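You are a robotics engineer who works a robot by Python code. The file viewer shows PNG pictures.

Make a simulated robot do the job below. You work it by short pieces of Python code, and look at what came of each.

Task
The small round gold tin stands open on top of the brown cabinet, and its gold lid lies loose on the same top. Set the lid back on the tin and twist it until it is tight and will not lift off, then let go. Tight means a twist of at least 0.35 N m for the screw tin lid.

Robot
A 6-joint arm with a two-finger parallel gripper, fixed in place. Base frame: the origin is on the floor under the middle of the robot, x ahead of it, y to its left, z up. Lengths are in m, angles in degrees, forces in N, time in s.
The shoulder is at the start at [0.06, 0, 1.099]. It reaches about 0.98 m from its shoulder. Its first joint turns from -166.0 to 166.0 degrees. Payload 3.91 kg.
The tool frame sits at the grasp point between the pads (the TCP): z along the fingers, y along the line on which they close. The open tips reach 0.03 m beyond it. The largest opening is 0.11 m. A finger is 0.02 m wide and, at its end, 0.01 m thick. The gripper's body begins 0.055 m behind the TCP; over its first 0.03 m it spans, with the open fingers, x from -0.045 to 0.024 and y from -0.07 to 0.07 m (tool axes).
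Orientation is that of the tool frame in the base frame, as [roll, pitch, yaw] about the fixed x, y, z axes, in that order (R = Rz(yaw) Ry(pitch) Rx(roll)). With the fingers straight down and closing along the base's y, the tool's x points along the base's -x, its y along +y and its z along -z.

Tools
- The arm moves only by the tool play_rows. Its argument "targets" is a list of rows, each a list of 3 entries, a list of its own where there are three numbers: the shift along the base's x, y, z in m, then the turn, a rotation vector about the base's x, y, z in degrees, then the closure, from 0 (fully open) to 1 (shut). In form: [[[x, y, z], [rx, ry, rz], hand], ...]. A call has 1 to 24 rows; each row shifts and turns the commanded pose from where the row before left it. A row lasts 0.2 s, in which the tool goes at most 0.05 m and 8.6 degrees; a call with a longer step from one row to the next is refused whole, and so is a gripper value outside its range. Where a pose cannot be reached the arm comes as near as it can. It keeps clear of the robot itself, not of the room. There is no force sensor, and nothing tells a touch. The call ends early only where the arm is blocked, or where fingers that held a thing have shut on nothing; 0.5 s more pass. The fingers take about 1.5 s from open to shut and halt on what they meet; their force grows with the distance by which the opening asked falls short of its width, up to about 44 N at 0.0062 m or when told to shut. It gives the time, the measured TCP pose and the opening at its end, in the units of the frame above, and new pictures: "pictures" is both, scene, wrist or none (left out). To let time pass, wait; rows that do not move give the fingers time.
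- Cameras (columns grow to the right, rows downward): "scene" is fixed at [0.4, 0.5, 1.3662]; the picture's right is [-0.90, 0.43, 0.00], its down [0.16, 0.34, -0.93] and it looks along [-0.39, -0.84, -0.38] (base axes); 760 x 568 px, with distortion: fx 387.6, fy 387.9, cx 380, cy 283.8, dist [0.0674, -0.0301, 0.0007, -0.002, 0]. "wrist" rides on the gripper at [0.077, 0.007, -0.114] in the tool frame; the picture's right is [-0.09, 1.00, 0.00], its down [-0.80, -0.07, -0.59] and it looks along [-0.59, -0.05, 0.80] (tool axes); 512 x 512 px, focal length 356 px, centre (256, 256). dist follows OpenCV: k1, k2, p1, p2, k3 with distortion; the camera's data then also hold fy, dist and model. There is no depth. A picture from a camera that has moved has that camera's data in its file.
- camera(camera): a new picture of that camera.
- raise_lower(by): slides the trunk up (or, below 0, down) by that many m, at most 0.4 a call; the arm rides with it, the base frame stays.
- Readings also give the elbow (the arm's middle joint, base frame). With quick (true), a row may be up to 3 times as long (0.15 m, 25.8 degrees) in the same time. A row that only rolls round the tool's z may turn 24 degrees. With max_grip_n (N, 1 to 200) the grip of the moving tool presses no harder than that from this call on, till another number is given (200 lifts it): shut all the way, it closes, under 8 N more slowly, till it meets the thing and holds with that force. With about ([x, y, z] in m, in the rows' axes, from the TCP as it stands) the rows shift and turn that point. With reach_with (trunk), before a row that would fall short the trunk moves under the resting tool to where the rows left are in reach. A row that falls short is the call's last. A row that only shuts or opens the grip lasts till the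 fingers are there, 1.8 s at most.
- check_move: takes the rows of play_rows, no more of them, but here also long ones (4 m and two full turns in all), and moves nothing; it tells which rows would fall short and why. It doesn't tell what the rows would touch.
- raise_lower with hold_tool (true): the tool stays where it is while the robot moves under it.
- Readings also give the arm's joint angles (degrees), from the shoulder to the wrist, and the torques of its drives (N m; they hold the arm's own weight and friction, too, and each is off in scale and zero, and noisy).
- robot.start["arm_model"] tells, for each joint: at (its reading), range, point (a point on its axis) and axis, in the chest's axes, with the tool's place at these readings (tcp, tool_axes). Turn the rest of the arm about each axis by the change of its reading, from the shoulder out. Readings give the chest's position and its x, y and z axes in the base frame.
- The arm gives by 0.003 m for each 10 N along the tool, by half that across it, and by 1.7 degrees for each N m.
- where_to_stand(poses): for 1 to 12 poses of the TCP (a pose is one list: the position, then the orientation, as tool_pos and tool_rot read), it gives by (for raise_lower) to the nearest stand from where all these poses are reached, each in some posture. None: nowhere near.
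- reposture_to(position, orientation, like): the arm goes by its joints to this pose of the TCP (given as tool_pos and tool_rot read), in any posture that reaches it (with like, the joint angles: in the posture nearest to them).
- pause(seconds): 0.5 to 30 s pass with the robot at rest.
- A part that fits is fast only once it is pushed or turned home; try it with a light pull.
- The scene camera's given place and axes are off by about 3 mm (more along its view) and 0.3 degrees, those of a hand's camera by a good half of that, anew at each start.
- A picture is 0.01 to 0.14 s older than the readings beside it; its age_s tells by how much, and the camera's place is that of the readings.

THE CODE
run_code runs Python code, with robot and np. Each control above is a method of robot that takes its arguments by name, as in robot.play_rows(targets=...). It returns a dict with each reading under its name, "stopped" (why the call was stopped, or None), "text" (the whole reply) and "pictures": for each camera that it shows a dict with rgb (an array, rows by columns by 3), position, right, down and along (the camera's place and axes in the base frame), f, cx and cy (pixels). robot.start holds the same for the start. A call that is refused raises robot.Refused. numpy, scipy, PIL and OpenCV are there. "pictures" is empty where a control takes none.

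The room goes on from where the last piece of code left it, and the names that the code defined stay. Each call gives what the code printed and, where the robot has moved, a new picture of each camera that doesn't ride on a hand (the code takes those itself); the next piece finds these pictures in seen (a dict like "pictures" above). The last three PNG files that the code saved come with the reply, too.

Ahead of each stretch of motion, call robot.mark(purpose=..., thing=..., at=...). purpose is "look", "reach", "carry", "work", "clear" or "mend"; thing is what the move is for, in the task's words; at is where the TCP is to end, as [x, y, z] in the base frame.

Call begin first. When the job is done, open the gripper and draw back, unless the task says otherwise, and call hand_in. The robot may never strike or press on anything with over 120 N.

Request:
begin()

```text
The code runs in /workdir/runs/start0.
time_s: 0.0
tool_pos: [0.0367, -0.5671, 1.0777]
tool_rot: [180.0, 0.0, -179.9]
opening: 0.1099
joint angles: [92.4, 29.0, 0.0, 90.3, 0.0, 60.7, -92.4]
joint torques: [-1.68, -29.64, -1.01, -7.34, -0.2, -0.12, -0.23]
elbow: [0.0503, -0.2247, 1.4304]
trunk travel left (down, up): [-0.524, 0.086]
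chest position: [0.0005, -0.001, 1.0989]
chest axes: [[1.0, 0.0003, 0.0001], [-0.0003, 1.0, 0.0], [-0.0001, 0.0, 1.0]]
at 0 s; pictures: scene
```

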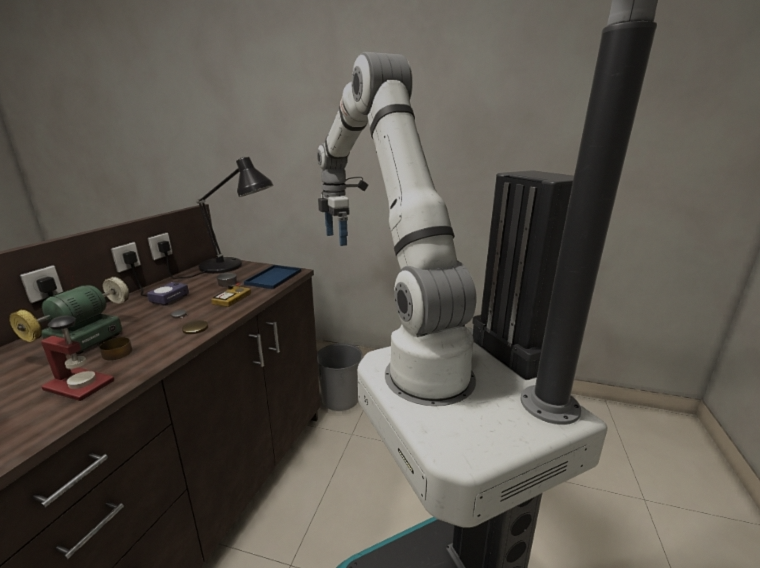

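```python
import cv2, json
from PIL import Image
s=robot.start
for k,v in s.items():
    if k!='pictures': print(k, v)
for k,p in s['pictures'].items():
    print(k,{a:b for a,b in p.items() if a!='rgb'})
sc=robot.camera(camera='scene')['pictures']['scene']
w=robot.camera(camera='wrist')['pictures']['wrist']
print({a:b for a,b in w.items() if a!='rgb'})
Image.fromarray(w['rgb']).save('w.png')
im=Image.fromarray(sc['rgb']).crop((0,230,320,430)).resize((1280,800),Image.BICUBIC); im.save('c.png')
```

```text
stopped None
text time_s: 0.0
tool_pos: [0.0367, -0.5671, 1.0777]
tool_rot: [180.0, 0.0, -179.9]
opening: 0.1099
joint angles: [92.4, 29.0, 0.0, 90.3, 0.0, 60.7, -92.4]
joint torques: [-1.68, -29.64, -1.01, -7.34, -0.2, -0.12, -0.23]
elbow: [0.0503, -0.2247, 1.4304]
trunk travel left (down, up): [-0.524, 0.086]
chest position: [0.0005, -0.001, 1.0989]
chest axes: [[1.0, 0.0003, 0.0001], [-0.0003, 1.0, 0.0], [-0.0001, 0.0, 1.0]]
time_s 0.0
tool_pos [0.0367, -0.5671, 1.0777]
tool_rot [180.0, 0.0, -179.9]
opening 0.1099
joint angles [92.4, 29.0, 0.0, 90.3, 0.0, 60.7, -92.4]
joint torques [-1.68, -29.64, -1.01, -7.34, -0.2, -0.12, -0.23]
elbow [0.0503, -0.2247, 1.4304]
trunk travel left (down, up) [-0.524, 0.086]
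chest position [0.0005, -0.001, 1.0989]
chest axes [[1.0, 0.0003, 0.0001], [-0.0003, 1.0, 0.0], [-0.0001, 0.0, 1.0]]
arm_model {'at': [92.36, 28.98, 0.0, 90.32, 0.0, 60.69, -92.37], 'range': [[-164.0, 164.0], [-84.0, 118.0], [0.0, 0.0], [2.0, 147.0], [-164.0, 164.0], [-115.0, 115.0], [-172.0, 172.0]], 'point': [[0.0601, 0.0, -0.1599], [0.0601, 0.0001, 0.0001], [0.0577, -0.058, 0.1051], [0.0508, -0.2266, 0.3318], [0.0458, -0.3483, 0.3068], [0.0367, -0.5675, 0.1837], [0.0367, -0.5675, 0.1137]], 'axis': [[-0.0001, 0.0, -1.0], [0.9992, -0.0411, -0.0001], [0.0, 0.0, 0.0], [0.9992, -0.0411, -0.0001], [-0.0359, -0.8713, -0.4894], [0.9992, -0.0411, -0.0001], [-0.0001, -0.0001, -1.0]], 'slides': [False, False, False, False, False, False, False], 'tcp': [0.0367, -0.5675, -0.0213], 'tool_axes': [[-1.0, -0.0003, 0.0001], [-0.0003, 1.0, -0.0001], [-0.0001, -0.0001, -1.0]]}
scene {'position': array([0.4   , 0.5   , 1.3662]), 'right': array([-0.9045,  0.4264,  0.    ]), 'down': array([ 0.1619,  0.3435, -0.9251]), 'along': array([-0.3945, -0.8368, -0.3798]), 'f': 387.6, 'cx': 380.0, 'cy': 283.8, 'fy': 387.9, 'dist': array([ 0.0674, -0.0301,  0.0007, -0.002 ,  0.    ]), 'model': 'radial', 'age_s': 0.108}
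wrist {'position': array([-0.0427, -0.5614,  1.1919]), 'right': array([8.830e-02, 9.961e-01, 9.000e-04]), 'down': array([ 0.8007, -0.0715,  0.5947]), 'along': array([ 0.5924, -0.0518, -0.8039]), 'f': 355.9, 'cx': 256.0, 'cy': 256.0, 'age_s': 0.086}
{'position': array([-0.0427, -0.5614,  1.1919]), 'right': array([8.830e-02, 9.961e-01, 9.000e-04]), 'down': array([ 0.8007, -0.0715,  0.5947]), 'along': array([ 0.5924, -0.0518, -0.8039]), 'f': 355.9, 'cx': 256.0, 'cy': 256.0, 'age_s': 0.086}
at 0 s; pictures: w.png, c.png
```

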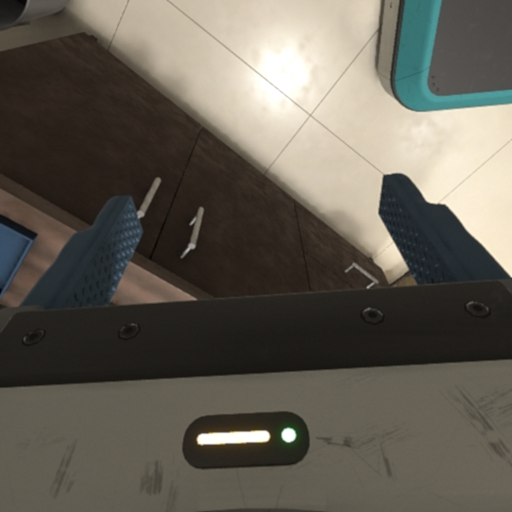

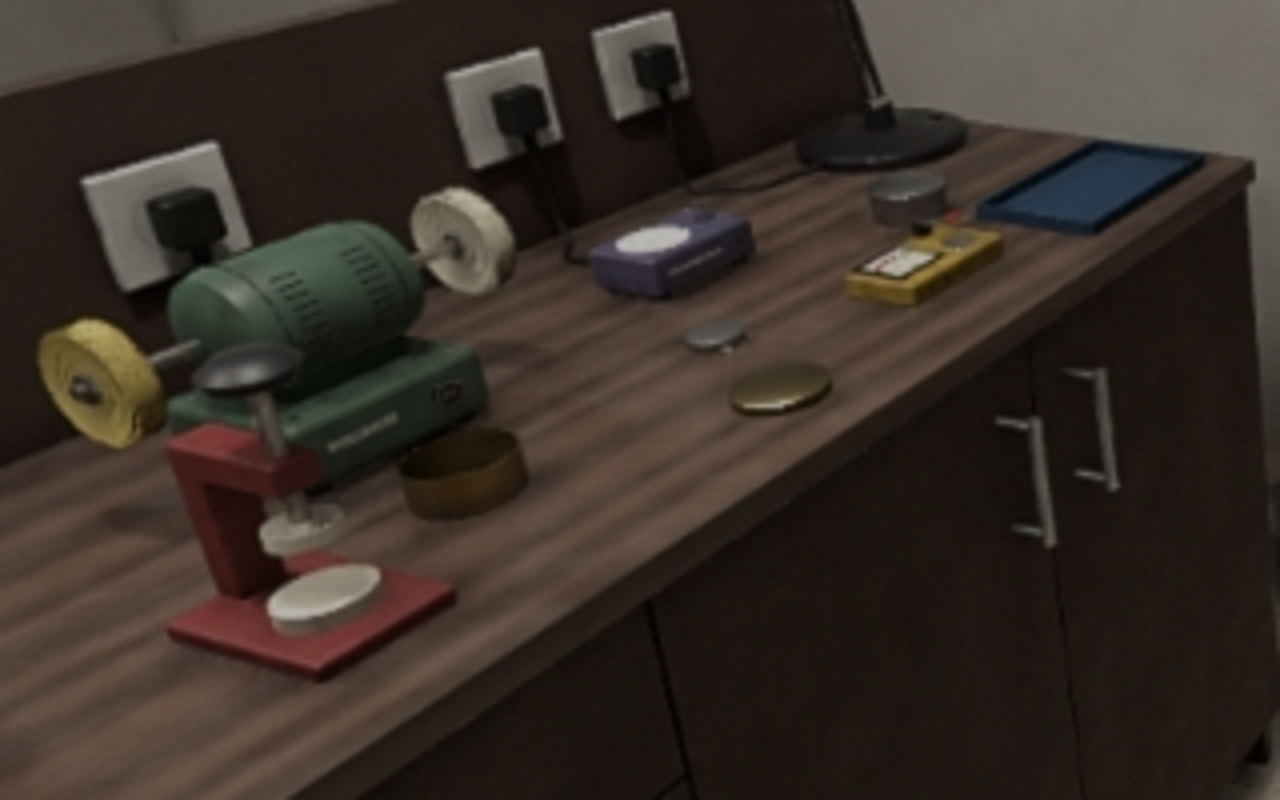

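```python
from scipy.spatial.transform import Rotation as Rot
def ray(p,u,v):
    if 'dist' in p:
        K=np.array([[p['f'],0,p['cx']],[0,p.get('fy',p['f']),p['cy']],[0,0,1.]])
        x,y=cv2.undistortPoints(np.array([[[u,v]]],float),K,np.array(p['dist']))[0,0]
    else:
        x=(u-p['cx'])/p['f']; y=(v-p['cy'])/p['f']
    d=x*np.array(p['right'])+y*np.array(p['down'])+np.array(p['along'])
    return np.array(p['position']),d/np.linalg.norm(d)
def atz(p,u,v,z):
    o,d=ray(p,u,v); return o+d*(z-o[2])/d[2]
def proj(p,X):
    X=np.atleast_2d(X)-np.array(p['position'])
    c=np.stack([X@np.array(p['right']),X@np.array(p['down']),X@np.array(p['along'])],1)
    K=np.array([[p['f'],0,p['cx']],[0,p.get('fy',p['f']),p['cy']],[0,0,1.]])
    return cv2.projectPoints(c,np.zeros(3),np.zeros(3),K,np.array(p.get('dist',np.zeros(5)),float))[0][:,0]
def tri(obs):
    A=np.zeros((3,3));b=np.zeros(3)
    for p,u,v in obs:
        o,d=ray(p,u,v);M=np.eye(3)-np.outer(d,d);A+=M;b+=M@o
    X=np.linalg.solve(A,b)
    return X,[np.round(proj(p,X)[0]-[u,v],1) for p,u,v in obs]
def crop(p,box,k,name,gain=1.0):
    a=np.clip(p['rgb'].astype(float)*gain,0,255).astype(np.uint8)
    im=Image.fromarray(a).crop(box); im=im.resize((im.width*k,im.height*k),Image.BICUBIC); im.save(name)
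def avg(cam,n=8):
    ps=[robot.camera(camera=cam)['pictures'][cam] for i in range(n)]
    p=dict(ps[-1]); p['rgb']=np.mean([q['rgb'].astype(float) for q in ps],0); return p
sc0=avg('scene',12); w0=avg('wrist',6)
print(np.abs(sc0['rgb']-sc['rgb']).mean())
crop(sc0,(200,240,340,400),7,'a.png',1.8)
crop(w0,(0,140,240,320),5,'b.png',1.8)
crop(sc0,(30,290,230,410),7,'c.png',1.8)
```

```text
0.6359140773000577
at 0 s; pictures: a.png, b.png, c.png
```

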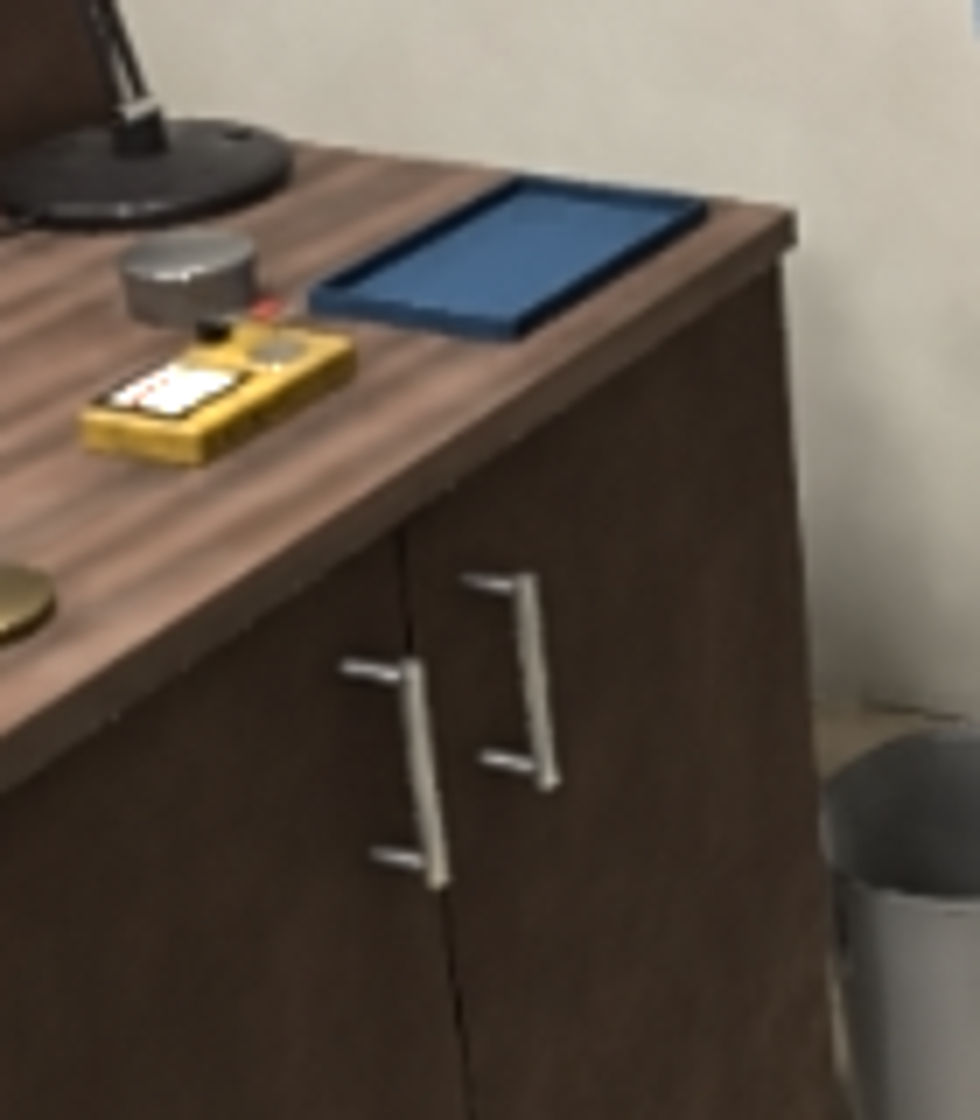

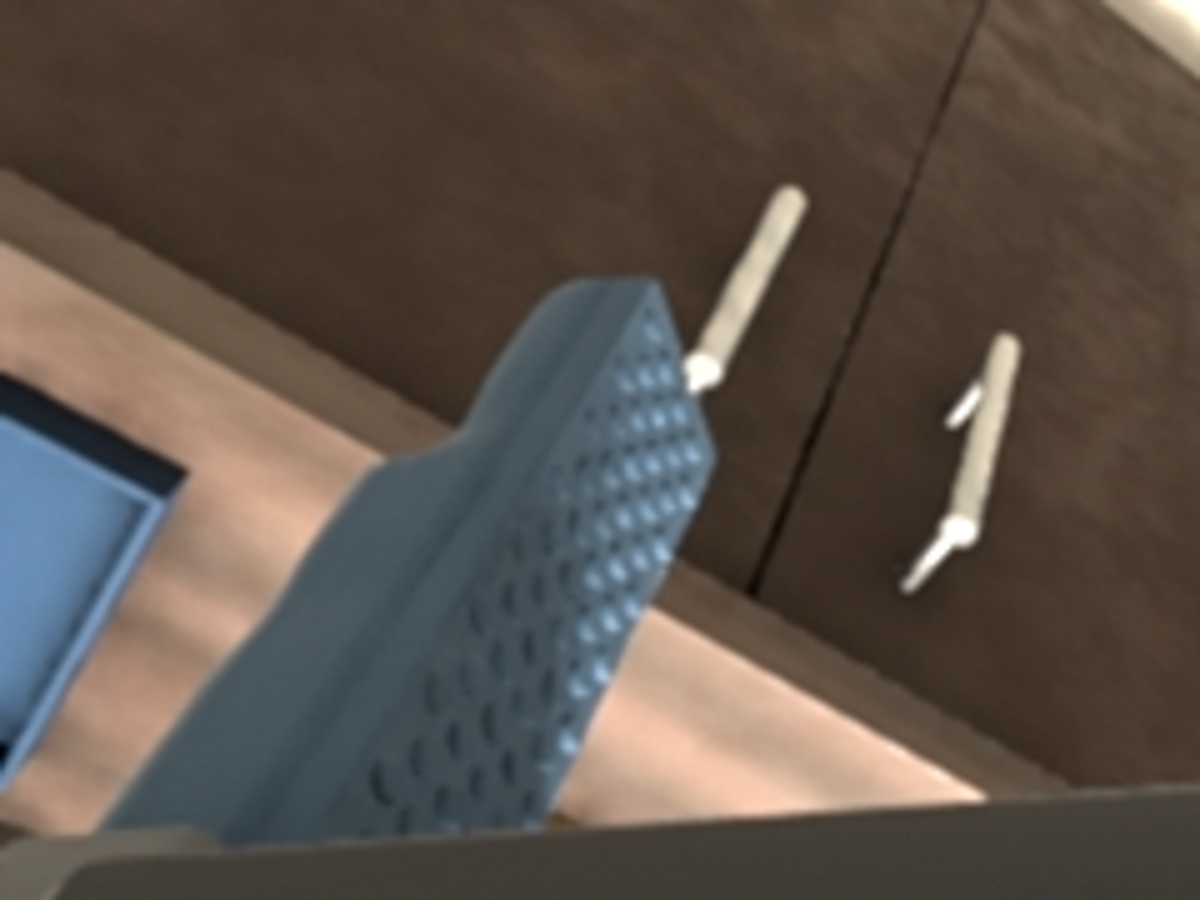

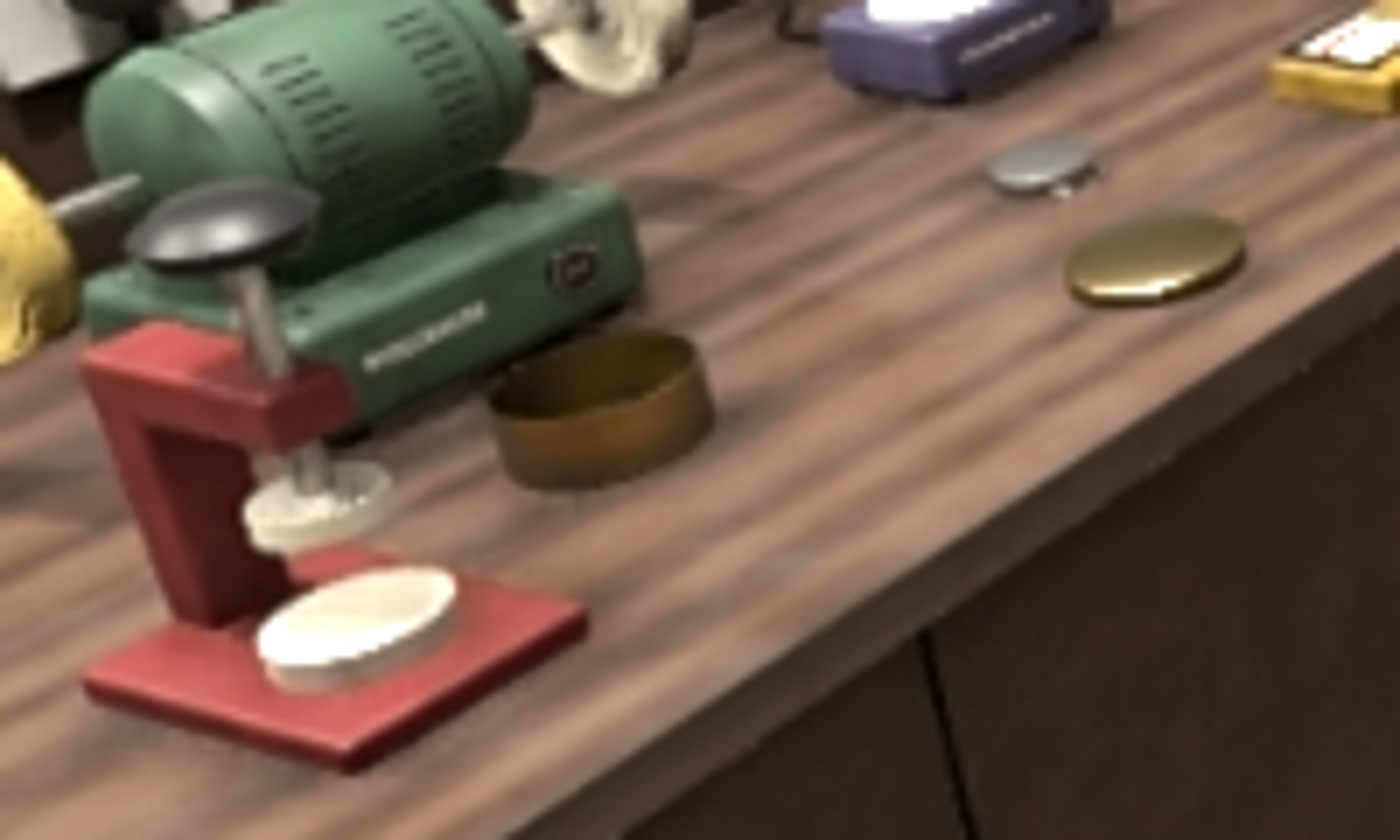

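```python
A=lambda X,Y:(sc0,200+X/7,240+Y/7)
B=lambda X,Y:(w0,X/5,140+Y/5)
C=lambda X,Y:(sc0,30+X/7,290+Y/7)
print('tray bottom',tri([A(518,339),B(189,473)]))
print('tray top',tri([A(518,320),B(165,503)]))
print('h1 top',tri([A(525,577),B(703,372)]))
print('h1 bot',tri([A(548,787),B(793,197)]))
print('h2 top',tri([A(410,662),B(960,532)]))
print('h2 bot',tri([A(438,885),B(1006,345)]))
for z in [0.84,0.86,0.88,0.9,0.92]:
    e=[atz(*A(795,212),z),atz(*A(0,742),z),atz(*C(500,838),z)]
    e2=[atz(*B(0,240),z),atz(*B(985,797),z)]
    d=(e[2]-e[0]);d/=np.linalg.norm(d);n=np.cross(d,[0,0,1])
    print(z,np.round(e,3).tolist(),[round((q-e[0])@n,4) for q in e2], np.degrees(np.arctan2(d[1],d[0])))
    print('  tin',atz(*C(608,440),z),'lid',atz(*C(1157,265),z))
```

```text
tray bottom (array([ 0.18698774, -0.86907985,  0.8009695 ]), [array([0.4, 0.3]), array([-0.5,  1.1])])
tray top (array([ 0.18691122, -0.86878508,  0.81289151]), [array([0.1, 0.1]), array([-0.1,  0.1])])
h1 top (array([ 0.21342747, -0.76083728,  0.71784003]), [array([0.3, 0.2]), array([-0.2,  0.6])])
h1 bot (array([ 0.21276269, -0.76039177,  0.59485155]), [array([0.5, 0.2]), array([-0.3,  1. ])])
h2 top (array([ 0.27891563, -0.69427968,  0.71932293]), [array([0.5, 0.3]), array([-0.4,  1. ])])
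h2 bot (array([ 0.27899974, -0.6946497 ,  0.59515121]), [array([0.5, 0.2]), array([-0.3,  0.9])])
0.84 [[0.028, -0.895, 0.84], [0.444, -0.478, 0.84], [0.624, -0.305, 0.84]] [np.float64(0.0199), np.float64(0.0189)] 44.74077233402974
  tin [ 0.62440001 -0.53210129  0.84      ] lid [ 0.4516307  -0.58739814  0.84      ]
0.86 [[0.042, -0.842, 0.86], [0.442, -0.441, 0.86], [0.615, -0.274, 0.86]] [np.float64(0.0302), np.float64(0.0292)] 44.74077233402974
  tin [ 0.61587093 -0.49287281  0.86      ] lid [ 0.44966831 -0.54606792  0.86      ]
0.88 [[0.057, -0.789, 0.88], [0.441, -0.404, 0.88], [0.607, -0.244, 0.88]] [np.float64(0.0405), np.float64(0.0396)] 44.740772334029735
  tin [ 0.60734186 -0.45364433  0.88      ] lid [ 0.44770591 -0.50473769  0.88      ]
0.9 [[0.071, -0.736, 0.9], [0.439, -0.367, 0.9], [0.598, -0.213, 0.9]] [np.float64(0.0508), np.float64(0.0499)] 44.74077233402974
  tin [ 0.59881278 -0.41441585  0.9       ] lid [ 0.44574351 -0.46340747  0.9       ]
0.92 [[0.085, -0.683, 0.92], [0.437, -0.33, 0.92], [0.59, -0.182, 0.92]] [np.float64(0.061), np.float64(0.0602)] 44.74077233402974
  tin [ 0.5902837  -0.37518737  0.92      ] lid [ 0.44378111 -0.42207725  0.92      ]
at 0 s; pictures: none, as the robot has not moved
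```

```python
from scipy.optimize import least_squares
ZT=0.802
def circ(c,r,z,n=180):
    t=np.linspace(0,2*np.pi,n,endpoint=False)
    return np.stack([c[0]+r*np.cos(t),c[1]+r*np.sin(t),np.full(n,z)],1)
crop(sc0,(94,330,140,366),24,'a.png',2.5)
crop(sc0,(174,312,216,342),24,'b.png',2.0)
for nm,pt in dict(press1=(85,695),press2=(347,775),press3=(588,632),gr1=(642,295),gr2=(355,425)).items():
    print(nm,atz(*C(*pt),ZT))
```

```text
press1 [ 0.76861339 -0.5022798   0.802     ]
press2 [ 0.68627488 -0.41793742  0.802     ]
press3 [ 0.63089294 -0.47093389  0.802     ]
gr1 [ 0.64270076 -0.72929746  0.802     ]
gr2 [ 0.72538707 -0.66004535  0.802     ]
at 0 s; pictures: a.png, b.png
```

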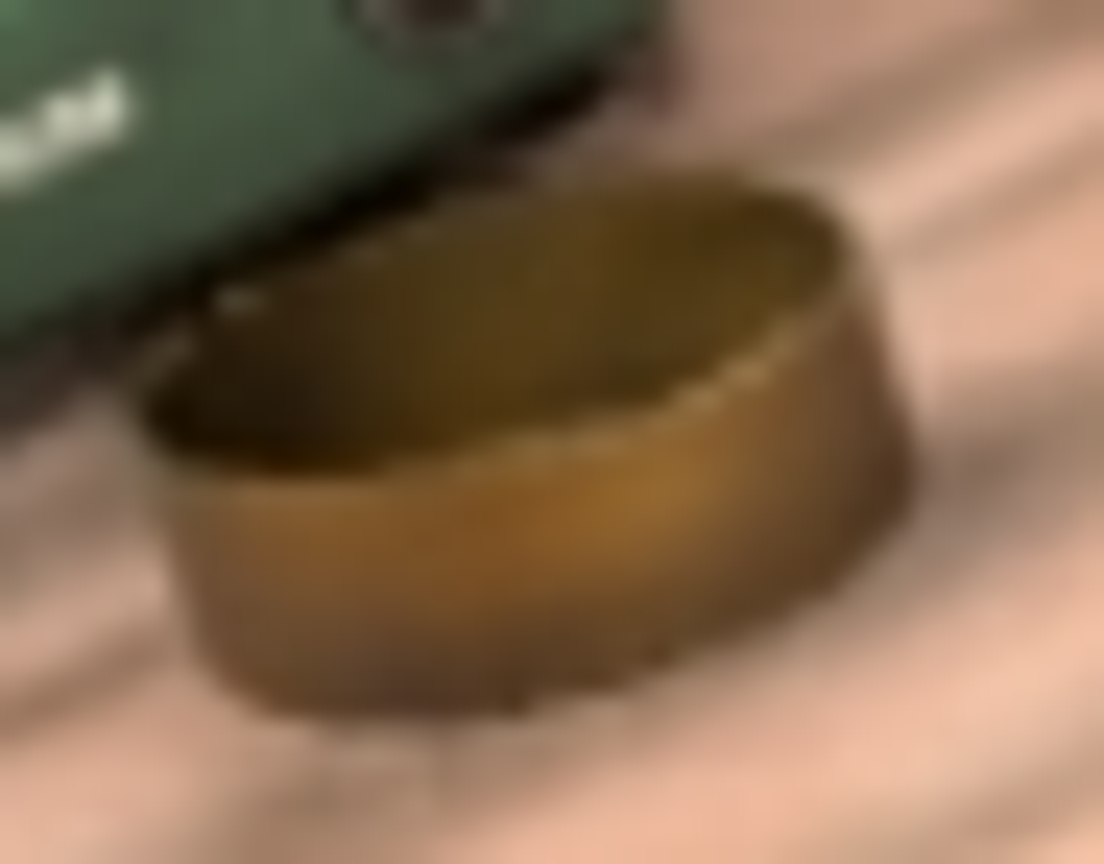

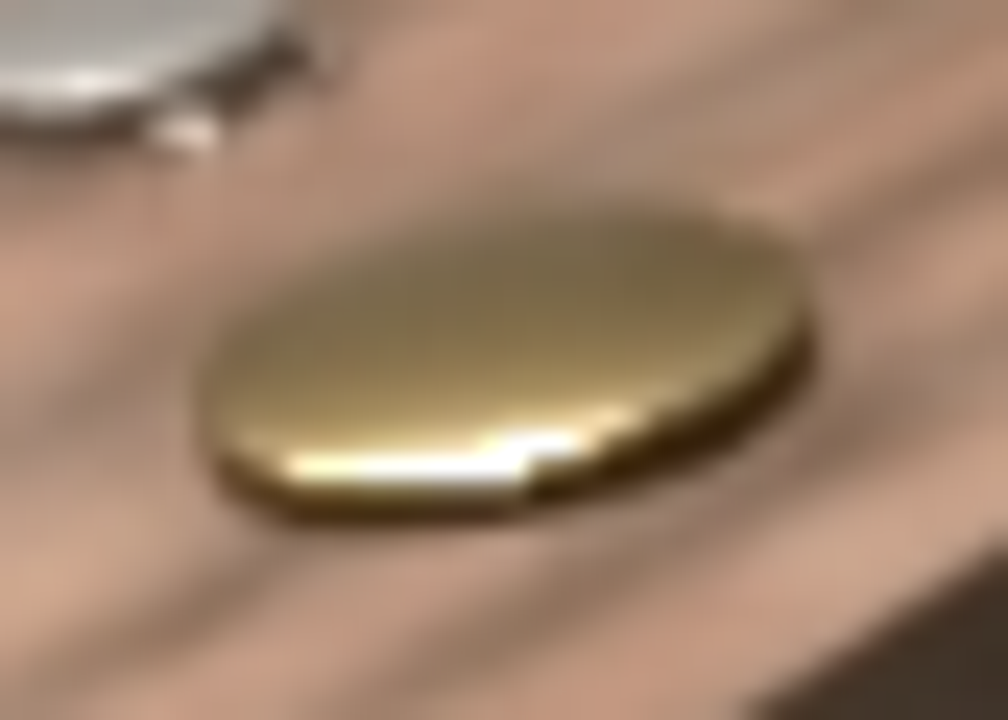

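```python
def cres(p,pts,c,r,z):
    q=proj(p,circ(c,r,z,720))
    out=[]
    for u in pts:
        d=np.linalg.norm(q-u,axis=1);i=d.argmin();t=q[(i+1)%720]-q[i-1];t/=np.linalg.norm(t)
        e=u-q[i];out.append(t[0]*e[1]-t[1]*e[0])
    return np.array(out)
s_rim=np.array([(135,420),(180,470),(320,487),(560,445),(740,378),(850,260),(800,190),(680,170),(420,228),(235,300),(175,350)])/24+[94,330]
s_bot=np.array([(215,675),(280,718),(450,722),(650,675),(830,595),(915,490)])/24+[94,330]
f=lambda x:np.r_[cres(sc0,s_rim,x[:2],x[2],x[3]),cres(sc0,s_bot,x[:2],x[2],ZT)]
r=least_squares(f,[.64,-.6,.035,.83]);print(r.x,np.round(r.fun,1))
l_top=np.array([(195,400),(260,305),(400,240),(600,203),(740,220),(808,290),(750,375),(640,425),(400,475),(240,455)])/24+[174,312]
l_bot=np.array([(220,485),(300,527),(450,528),(600,500),(740,440),(818,350)])/24+[174,312]
f=lambda x:np.r_[cres(sc0,l_top,x[:2],x[2],x[3]),cres(sc0,l_bot,x[:2],x[2],ZT)]
r=least_squares(f,[.455,-.66,.035,.81]);print(r.x,np.round(r.fun,1))
for yaw in [180,135,90,45,0,-90]:
    print(yaw,robot.where_to_stand(poses=[[.455,-.66,.83,180,0,yaw],[.64,-.61,.85,180,0,yaw],[.64,-.61,.95,180,0,yaw]])['text'])
```

```text
[ 0.63837464 -0.60249641  0.03177482  0.83143734] [ 0.   0.  -0.  -0.   0.3 -0.2  0.1  0.3 -0.2  0.1 -0.1 -0.   0.  -0.
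 -0.1  0.1 -0.1]
[ 0.4549298  -0.6621024   0.03397058  0.80994389] [-0.1  0.1  0.1  0.2  0.  -0.1  0.2  0.   0.1  0.1 -0.1  0.1 -0.   0.
  0.  -0.1]
180 by: None
135 by: None
90 by: None
45 by: None
0 by: None
-90 by: None
at 0 s; pictures: scene
```

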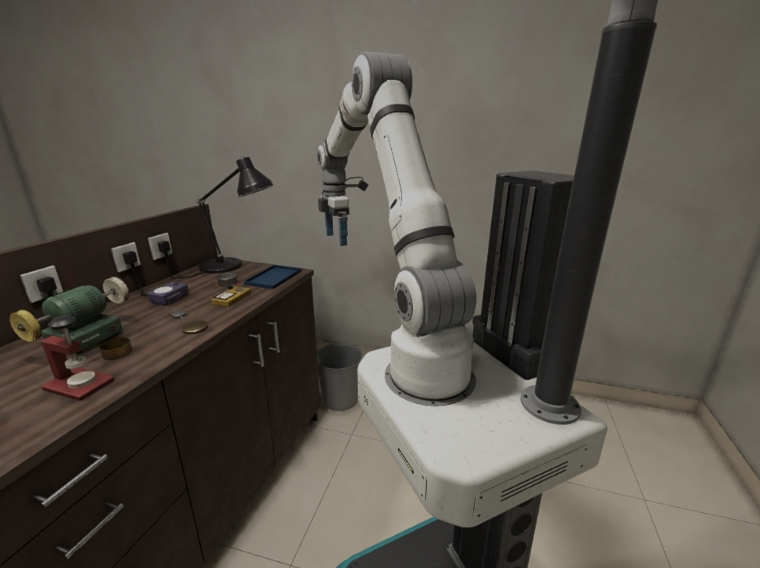

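```python
am=s['arm_model']; CH=np.array(s['chest position'])
def fk(q,ch=None):
    R=np.eye(3);t=np.zeros(3);ax=[];pt=[]
    for i in range(7):
        a=np.array(am['axis'][i]);p=np.array(am['point'][i])
        ax.append(R@a);pt.append(R@p+t)
        if i==2: continue
        Ri=Rot.from_rotvec(a/np.linalg.norm(a)*np.radians(q[i]-am['at'][i])).as_matrix()
        t=R@(p-Ri@p)+t;R=R@Ri
    c=CH if ch is None else np.array(ch)
    return R@np.array(am['tcp'])+t+c, Rot.from_matrix(R@np.array(am['tool_axes']).T), np.array(ax), np.array(pt)+c
def ik(P,R,q0):
    idx=[0,1,3,4,5,6]
    def f(x):
        q=np.zeros(7);q[idx]=x;p,r,_,_=fk(q);return np.r_[(p-P)*5,(r*R.inv()).as_rotvec()]
    r=least_squares(f,np.array(q0,float)[idx]);q=np.zeros(7);q[idx]=r.x
    return q,np.linalg.norm(r.fun)
def ori(az,tilt):
    a=np.radians(az);t=np.radians(tilt);u=np.array([np.cos(a),np.sin(a),0]);ez=np.array([0,0,1.])
    z=np.sin(t)*u-np.cos(t)*ez;x=np.cos(t)*u+np.sin(t)*ez
    return Rot.from_matrix(np.stack([x,np.cross(z,x),z],1))
NN=np.array([np.sin(np.radians(44.74)),-np.cos(np.radians(44.74)),0]);TT=np.array([-NN[1],NN[0],0])
nt=lambda P:np.round([(np.array(P)[:2]-[.06,0])@NN[:2],(np.array(P)[:2]-[.06,0])@TT[:2]],4)
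W=lambda n,t,z:np.array([.06,0,z])+n*NN+t*TT
print('edge',nt(atz(*A(0,742),ZT)),'tin',nt([.638,-.6025]),'lid',nt([.455,-.662]))
die=atz(*C(357,620),ZT+0.022);print('die',die,nt(die))
for z in [.9,.92,.94,.96]: print('knob',z,nt(atz(*C(222,225),z)),' wheelY',nt(atz(sc0,25,326,z)),'wheelW',nt(atz(sc0,116,290,z)))
print('lamp base',atz(sc0,220,265,.815))
for az in [-56,-60,-64]:
  for tilt in [22,26]:
    R=ori(az,tilt);P=np.array([.638,-.6025,ZT+.018])-R.apply([0,0,.02])
    print(az,tilt,np.round(ik(P,R,[46,80,0,40,0,40,-160])[0],1))
for i in range(4):
    r=robot.camera(camera='wrist');print(r.get('joint torques'),r.get('tool_pos'))
```

```text
edge [ 0.6625 -0.1114] tin [ 0.8348 -0.0135] lid [ 0.7483 -0.1854]
die [ 0.68818124 -0.47312209  0.824     ] [0.7782 0.1132]
knob 0.9 [0.9298 0.0316]  wheelY [0.991  0.0742] wheelW [ 0.9935 -0.1603]
knob 0.92 [0.8849 0.0557]  wheelY [0.9435 0.0964] wheelW [ 0.9459 -0.128 ]
knob 0.94 [0.8401 0.0798]  wheelY [0.896  0.1187] wheelW [ 0.8983 -0.0957]
knob 0.96 [0.7952 0.1039]  wheelY [0.8485 0.141 ] wheelW [ 0.8507 -0.0633]
lamp base [ 0.34470189 -1.18794078  0.815     ]
-56 22 [  45.1   77.5    0.    37.1   -5.9   43.9 -165.6]
-56 26 [  44.9   74.4    0.    44.8   -8.4   35.5 -163.1]
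-60 22 [  44.6   78.     0.    36.2   -8.1   44.9 -159.9]
-60 26 [  44.3   74.8    0.    44.   -11.4   36.6 -156.6]
-64 22 [  44.2   78.6    0.    34.9  -10.1   46.2 -154.5]
-64 26 [  43.8   75.3    0.    42.9  -14.2   38.1 -150.5]
None None
None None
None None
None None
at 0 s; pictures: none, as the robot has not moved
```

```python
CP=np.array(s['tool_pos']);CR=Rot.from_euler('xyz',s['tool_rot'],degrees=True);CG=0.0
LOG=[]
def mkrows(poses,P0=None,R0=None):
    P0=CP if P0 is None else P0;R0=CR if R0 is None else R0;rows=[]
    for P,R,g in poses:
        rows.append([[float(v) for v in P-P0],[float(v) for v in np.degrees((R*R0.inv()).as_rotvec())],float(np.clip(g,0,1))]);P0,R0=P,R
    return rows
def path(P,R,g,n,via=None,P0=None,R0=None,g0=None):
    P0=CP if P0 is None else P0;R0=CR if R0 is None else R0;g0=g if g0 is None else g0
    rv=(R*R0.inv()).as_rotvec();out=[]
    ctrl=[P0]+[np.array(v) for v in (via or [])]+[np.array(P)]
    for i in range(1,n+1):
        u=i/n;u=u*u*(3-2*u);c=list(ctrl)
        while len(c)>1:c=[(1-u)*a+u*b for a,b in zip(c,c[1:])]
        out.append((c[0],Rot.from_rotvec(rv*u)*R0,g0+(g-g0)*u))
    return out
def play(poses,**kw):
    global CP,CR,CG,last
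    r=robot.play_rows(targets=mkrows(poses),**kw);last=r
    CP,CR,CG=poses[-1]
    Rm=Rot.from_euler('xyz',r['tool_rot'],degrees=True)
    print('t',r['time_s'],'stopped',r['stopped'],'pos',r['tool_pos'],'err mm',np.round((np.array(r['tool_pos'])-CP)*1000,1),'roterr',np.round(np.degrees((Rm*CR.inv()).as_rotvec()),2),'open',r['opening'])
    print('  q',r['joint angles'],'tau',r['joint torques'],'chest',r['chest position'])
    LOG.append((CP.copy(),CR,CG,{k:v for k,v in r.items() if k!='pictures'}))
    return r
R00=Rot.from_euler('xyz',s['tool_rot'],degrees=True)
camT={k:R00.inv().apply(w0[k]) for k in['right','down','along']};camT['position']=R00.inv().apply(w0['position']-np.array(s['tool_pos']))
def simcam(P,R):
    c={k:R.apply(v) for k,v in camT.items()};c['position']=c['position']+P;c.update(f=355.9,cx=256,cy=256);return c
TIN=np.array([.6384,-.6025,ZT]);LID=np.array([.455,-.662,ZT])
Rt=ori(-60,22);Pt=TIN+[0,0,.016]-Rt.apply([0,0,.02])
for P,R in [(W(.69,-.13,.98),ori(-66,18)),(W(.71,-.11,.96),ori(-64,20)),(Pt-Rt.apply([0,0,.06]),Rt)]:
    c=simcam(P,R);print(P,proj(c,TIN+[0,0,.03]),proj(c,LID),np.round(ik(P,R,[46,80,0,40,0,40,-160])[0],1))
P1=W(.69,-.12,.97);R1=ori(-64,18)
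ps=path(P1,R1,0,22,via=[(0.33,-0.56,1.07)])
rows=mkrows(ps);print(max(np.linalg.norm(r[0]) for r in rows),max(np.linalg.norm(r[1]) for r in rows))
print(robot.check_move(targets=rows)['text'])
q=s['joint angles']
for P,R,g in ps[::3]:
    q,e=ik(P,R,q);print(np.round(q),round(e,4))
```

```text
[ 0.45334456 -0.58161848  0.98      ] [[31.56445034 78.85599828]] [[294.65686967  88.7786159 ]] [  54.9   45.5    0.    78.8   -5.5   38.1 -165.1]
[ 0.48162854 -0.58174683  0.96      ] [[61.18108825 89.34394636]] [[334.59540262 109.804773  ]] [  53.    48.5    0.    76.8   -6.5   35.2 -164.3]
[ 0.62341574 -0.57654649  0.89217471] [[257.30799974 166.06973664]] [[569.53604318 206.39985803]] [  44.1   67.6    0.    49.5   -8.8   42.  -158.7]
0.031294008438055965 7.940417895898963
every row is in reach
[ 92.  29.   0.  91.  -0.  60. -93.] 0.0
[ 87.  28.   0.  92.  -1.  58. -97.] 0.0
[  78.   28.    0.   93.   -3.   54. -104.] 0.0
[  69.   31.    0.   92.   -6.   50. -116.] 0.0
[  62.   35.    0.   88.   -7.   45. -131.] 0.0
[  57.   40.    0.   84.   -7.   41. -147.] 0.0
[  55.   44.    0.   81.   -6.   38. -161.] 0.0
[  54.   46.    0.   80.   -5.   37. -167.] 0.0
at 0 s; pictures: scene
```

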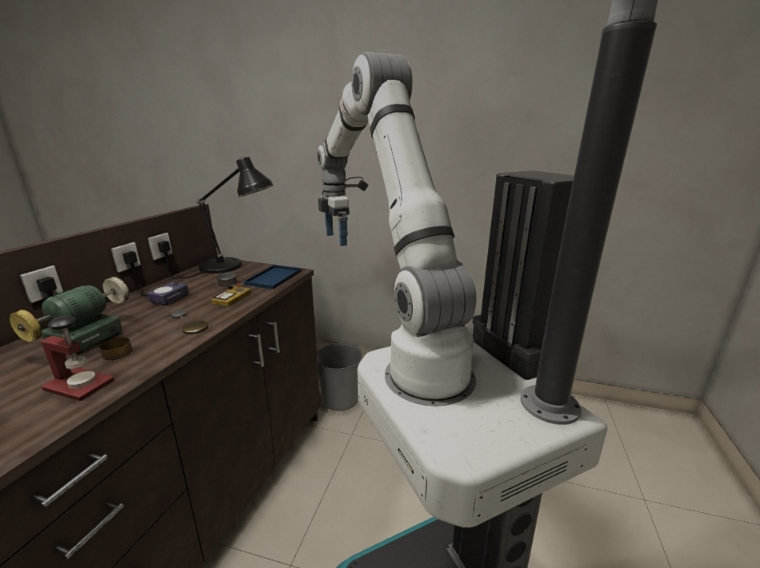

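```python
robot.mark(purpose='reach',thing='gold tin',at=[float(v) for v in Pt])
P1=W(.72,-.105,.965);R1=ori(-64,20)
r=play(path(P1,R1,0,22,via=[(0.33,-0.57,1.07)]))
w1=avg('wrist',6);sc1=avg('scene',8);pose1=(np.array(r['tool_pos']),r['tool_rot'])
crop(w1,(0,0,512,512),2,'a.png')
print(proj(w1,TIN+[0,0,.03]),proj(w1,LID))
```

```text
t 4.8 stopped None pos [0.4924, -0.5857, 0.9648] err mm [ 0.2 -0.4 -0.2] roterr [-0.08  0.17 -0.07] open 0.1099
  q [52.4, 49.7, 0.0, 73.6, -6.9, 37.3, -163.6] tau [-1.18, -37.02, -1.48, -7.84, -0.17, -0.47, -0.21] chest [0.0007, -0.0011, 1.0989]
[[73.65792263 97.88543062]] [[342.21778166 117.28254466]]
at 5 s; pictures: scene, a.png
```

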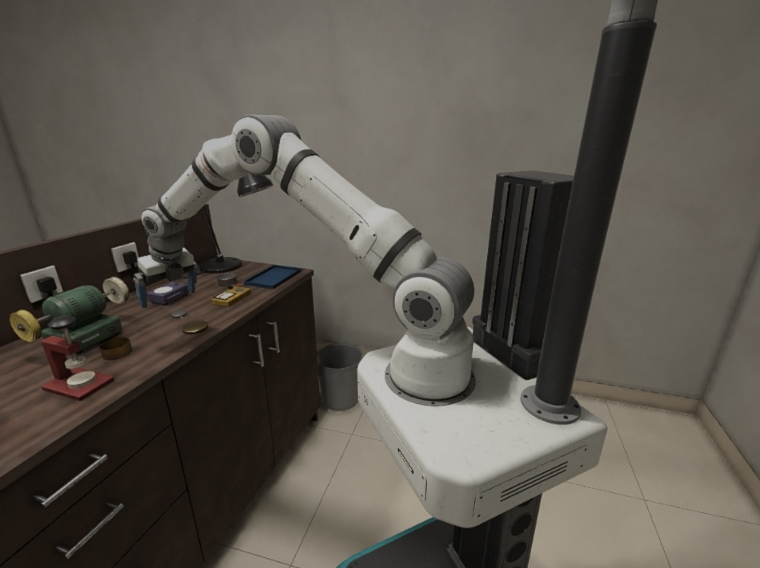

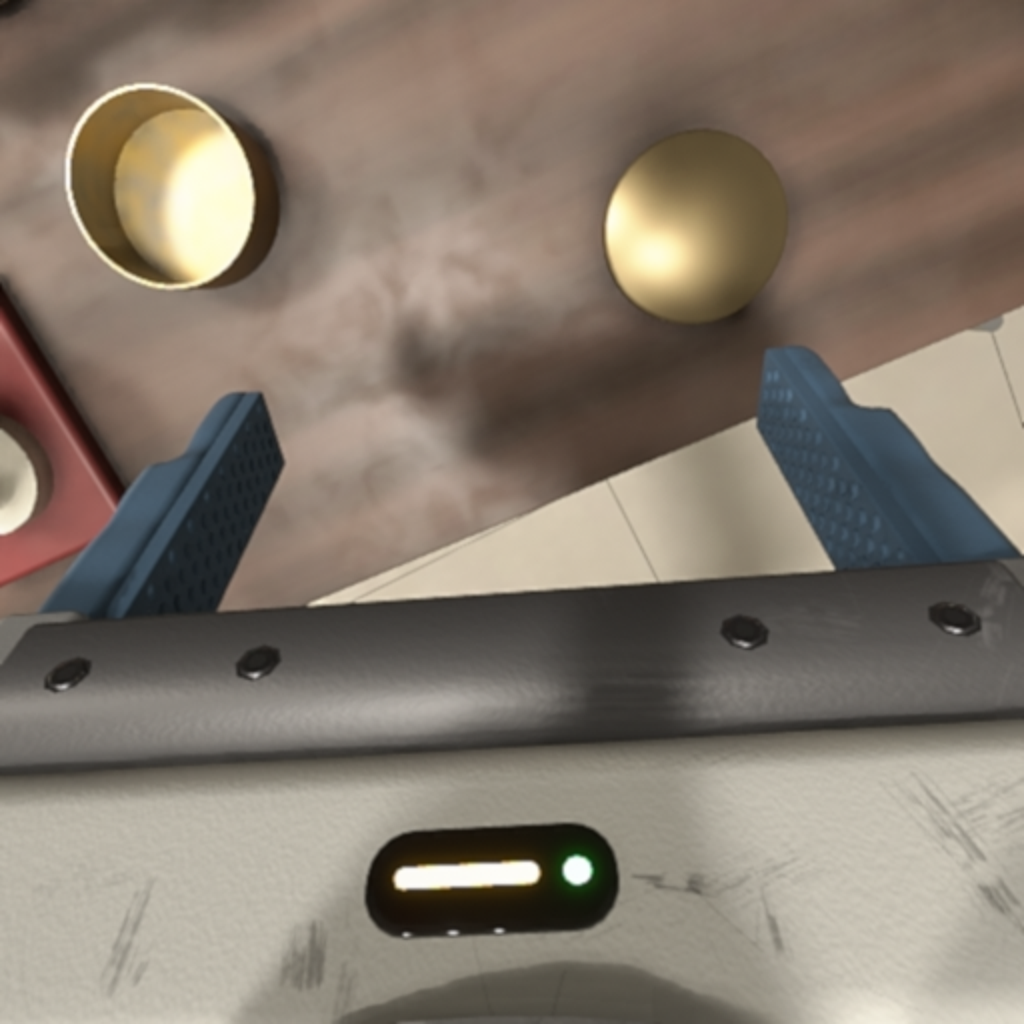

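```python
from scipy.ndimage import map_coordinates, gaussian_filter
def samp(img,uv): return map_coordinates(img,[uv[...,1]-.5,uv[...,0]-.5],order=3,mode='nearest')
def edgepts(p,X,mode='ridge',rng=8,img=None):
    q=proj(p,X);t=np.roll(q,-1,0)-np.roll(q,1,0);n=np.stack([t[:,1],-t[:,0]],1);n/=np.linalg.norm(n,axis=1)[:,None]
    if np.mean(np.sum(n*(q-q.mean(0)),1))<0:n=-n
    g=p['rgb'].astype(float).mean(2) if img is None else img
    d=np.arange(-rng,rng+.01,.1);uv=q[:,None]+n[:,None]*d[None,:,None];v=samp(g,uv)
    if mode=='ridge': sc_=v-0.5*(samp(g,uv+1.5*n[:,None])+samp(g,uv-1.5*n[:,None]))
    elif mode=='fall': sc_=-np.gradient(v,axis=1)
    elif mode=='rise': sc_=np.gradient(v,axis=1)
    else: sc_=np.abs(np.gradient(v,axis=1))
    return q+n*d[sc_.argmax(1)][:,None]
def overlay(p,box,k,name,curves=(),pts=(),gain=1.0):
    a=np.clip(p['rgb'].astype(float)*gain,0,255).astype(np.uint8)
    im=Image.fromarray(a).crop(box); a=np.array(im.resize((im.width*k,im.height*k),Image.BICUBIC))
    for X in curves:
        for u in (proj(p,X)-box[:2])*k: cv2.circle(a,(int(u[0]),int(u[1])),1,(255,0,0),-1)
    for Q in pts:
        for u in (np.array(Q)-box[:2])*k: cv2.circle(a,(int(u[0]),int(u[1])),1,(0,255,255),-1)
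    Image.fromarray(a).save(name)
c=atz(w1,81,93,.8315);x=np.r_[c[:2],.0315]
for it in range(3):
    e1=edgepts(w1,circ(x[:2],x[2],.8315,90),'ridge',5 if it==0 else 2)
    x=least_squares(lambda x:cres(w1,e1,x[:2],x[2],.8315),x,loss='soft_l1',f_scale=.3).x
print('tin',x)
yel=lambda p:(p['rgb'][...,1].astype(float)-p['rgb'][...,2])/(p['rgb'].astype(float).sum(2)+10)
c=atz(w1,348,113,.808);y=np.r_[c[:2],.034]
for it in range(3):
    el1=edgepts(w1,circ(y[:2],y[2],.807,90),'fall',5 if it==0 else 2,yel(w1))
    y=least_squares(lambda x:cres(w1,el1,x[:2],x[2],.807),y,loss='soft_l1',f_scale=.3).x
print('lid',y)
overlay(w1,(20,30,160,160),7,'a.png',[circ(x,x[2],.8315),circ(x,x[2]+.0005,ZT)],[e1])
overlay(w1,(285,50,415,180),7,'b.png',[circ(y,y[2],.807,60),circ(y,y[2],ZT,60)])
Rm=Rot.from_euler('xyz',pose1[1],degrees=True)
print('cam in tool',Rm.inv().apply(w1['position']-pose1[0]),camT)
tips=np.array([[sx*.01,sy*.055,z] for sx in(-1,1) for sy in(-1,1) for z in np.linspace(-.03,.03,13)])
overlay(w1,(0,150,512,330),3,'c.png',[Rm.apply(tips)+pose1[0]],gain=1.5)
print('edge',nt(atz(w1,155,302,ZT)),nt(atz(w1,511,152.5,ZT)))
```

```text
tin [ 0.63480439 -0.60580077  0.03203263]
lid [ 0.45271943 -0.66371286  0.03465738]
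cam in tool [ 0.0762802   0.00659846 -0.11300465] {'right': array([-9.00383871e-02,  9.95944370e-01, -9.00000000e-04]), 'down': array([-0.80057399, -0.07289738, -0.5947    ]), 'along': array([-0.59230869, -0.05283385,  0.8039    ]), 'position': array([ 0.07938993,  0.00583857, -0.1142    ])}
edge [0.6684 0.0222] [ 0.671  -0.2969]
at 5 s; pictures: a.png, b.png, c.png
```

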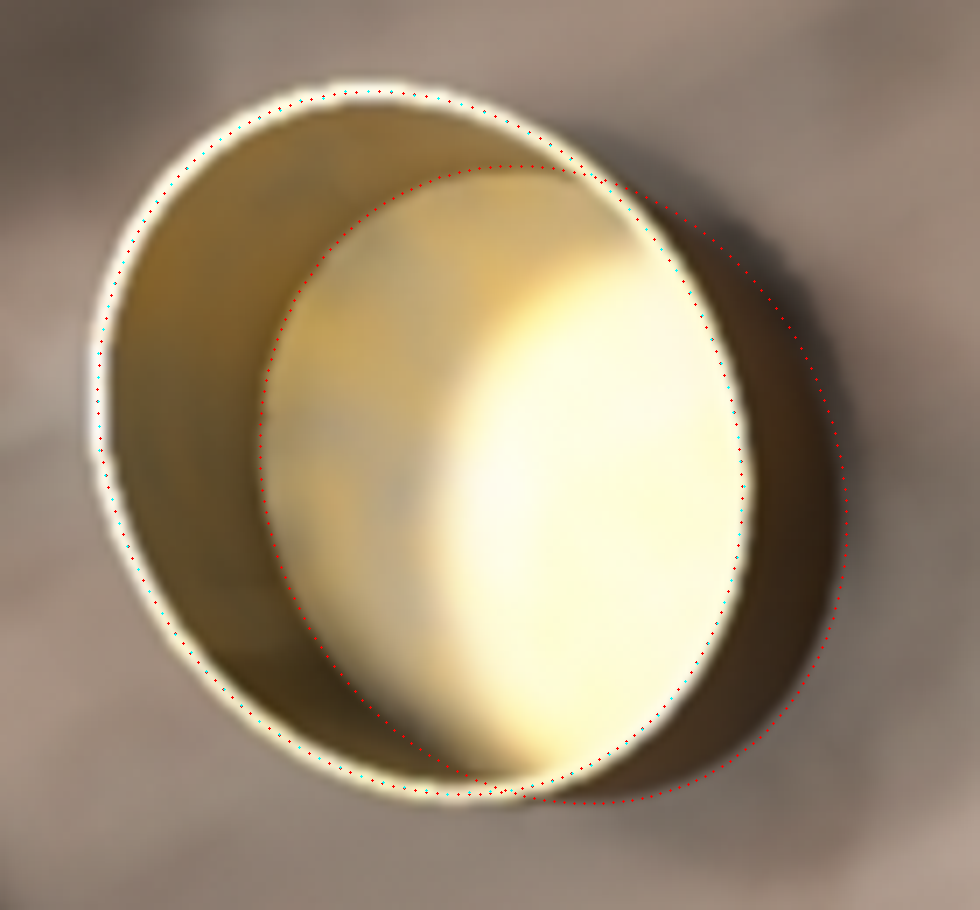

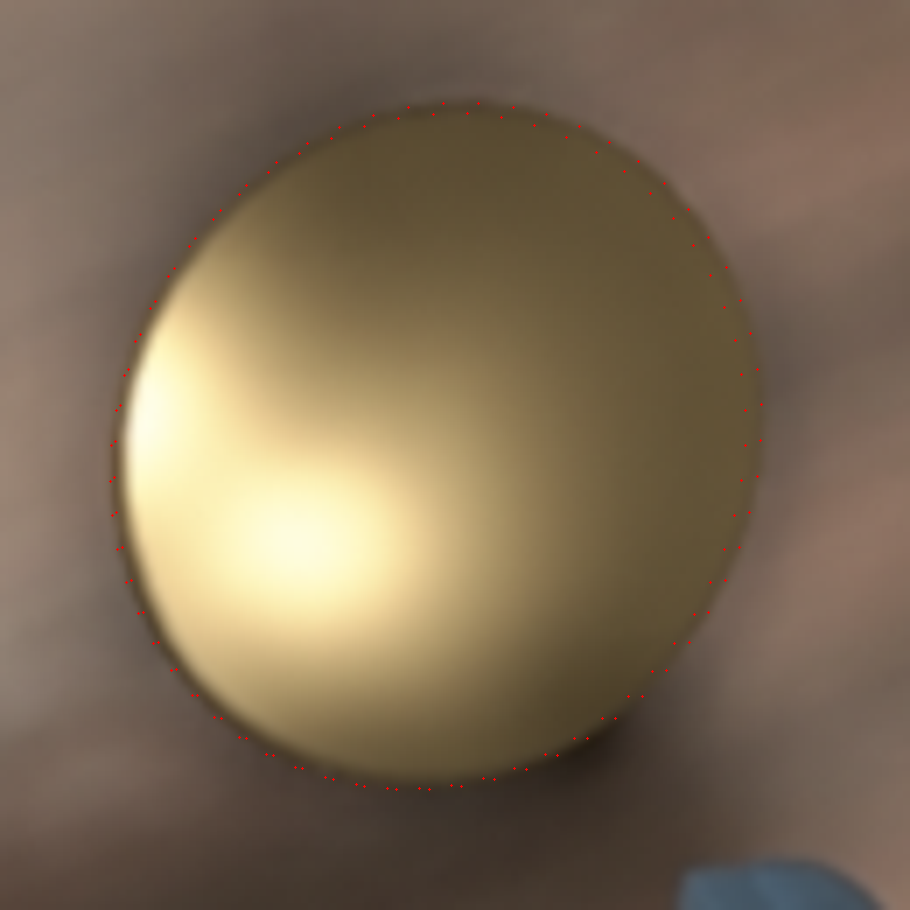

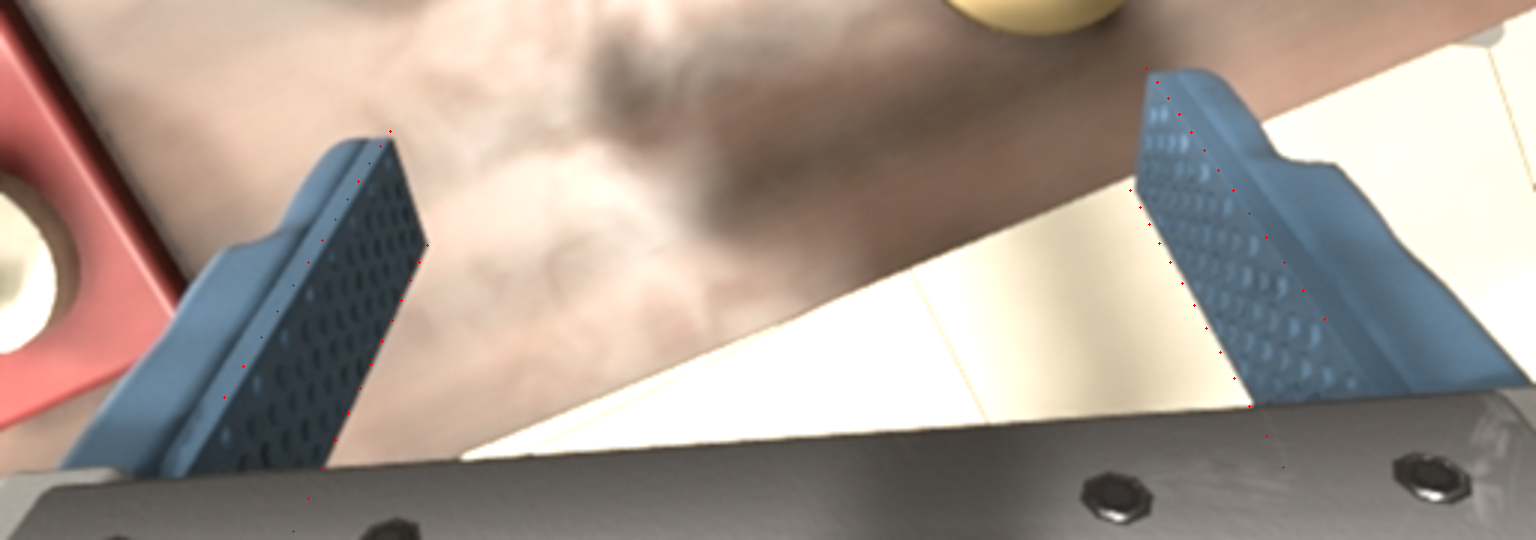

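```python
def box(x0,x1,yy,z):
    return np.array([[x,y,z] for x in np.linspace(x0,x1,12) for y in(-yy,yy)]+[[x,y,z] for x in(x0,x1) for y in np.linspace(-yy,yy,24)])
overlay(sc1,(110,190,230,320),8,'a.png',[CR.apply(b)+CP for b in(tips,box(-.045,.024,.07,-.055),box(-.045,.024,.07,-.085))],gain=1.6)
kn=W(.778,.113,0)
overlay(sc1,(30,300,140,410),8,'b.png',[circ(kn,.025,.965,40),circ(kn,.024,.824,40)],gain=1.6)
obs=np.array([(392,139),(428,243),(1149,73),(1136,188)])/3+[0,150]
ax={k:(camT[k]+CR.inv().apply(w1[k]))/2 for k in['right','down','along']};print(ax)
def f(x):
    c=dict(ax,position=x[:3],f=355.9,cx=256,cy=256)
    return (proj(c,np.array([[x[3],-.055,.03],[-x[3],-.055,.03],[x[3],.055,.03],[-x[3],.055,.03]]))-obs).ravel()
r_=least_squares(f,[.077,.007,-.114,.01]);print(r_.x,r_.fun)
```

```text
{'right': array([-0.08940091,  0.99594172, -0.00308857]), 'down': array([-0.80054722, -0.07373173, -0.59467814]), 'along': array([-0.59251965, -0.0507423 ,  0.80392942])}
[ 0.07621968  0.00609899 -0.11236665  0.00923945] [ 0.16038671 -0.39665344 -0.19504647  0.15030691  0.31177368  0.35972012
 -0.3115705  -0.12081575]
at 5 s; pictures: a.png, b.png
```

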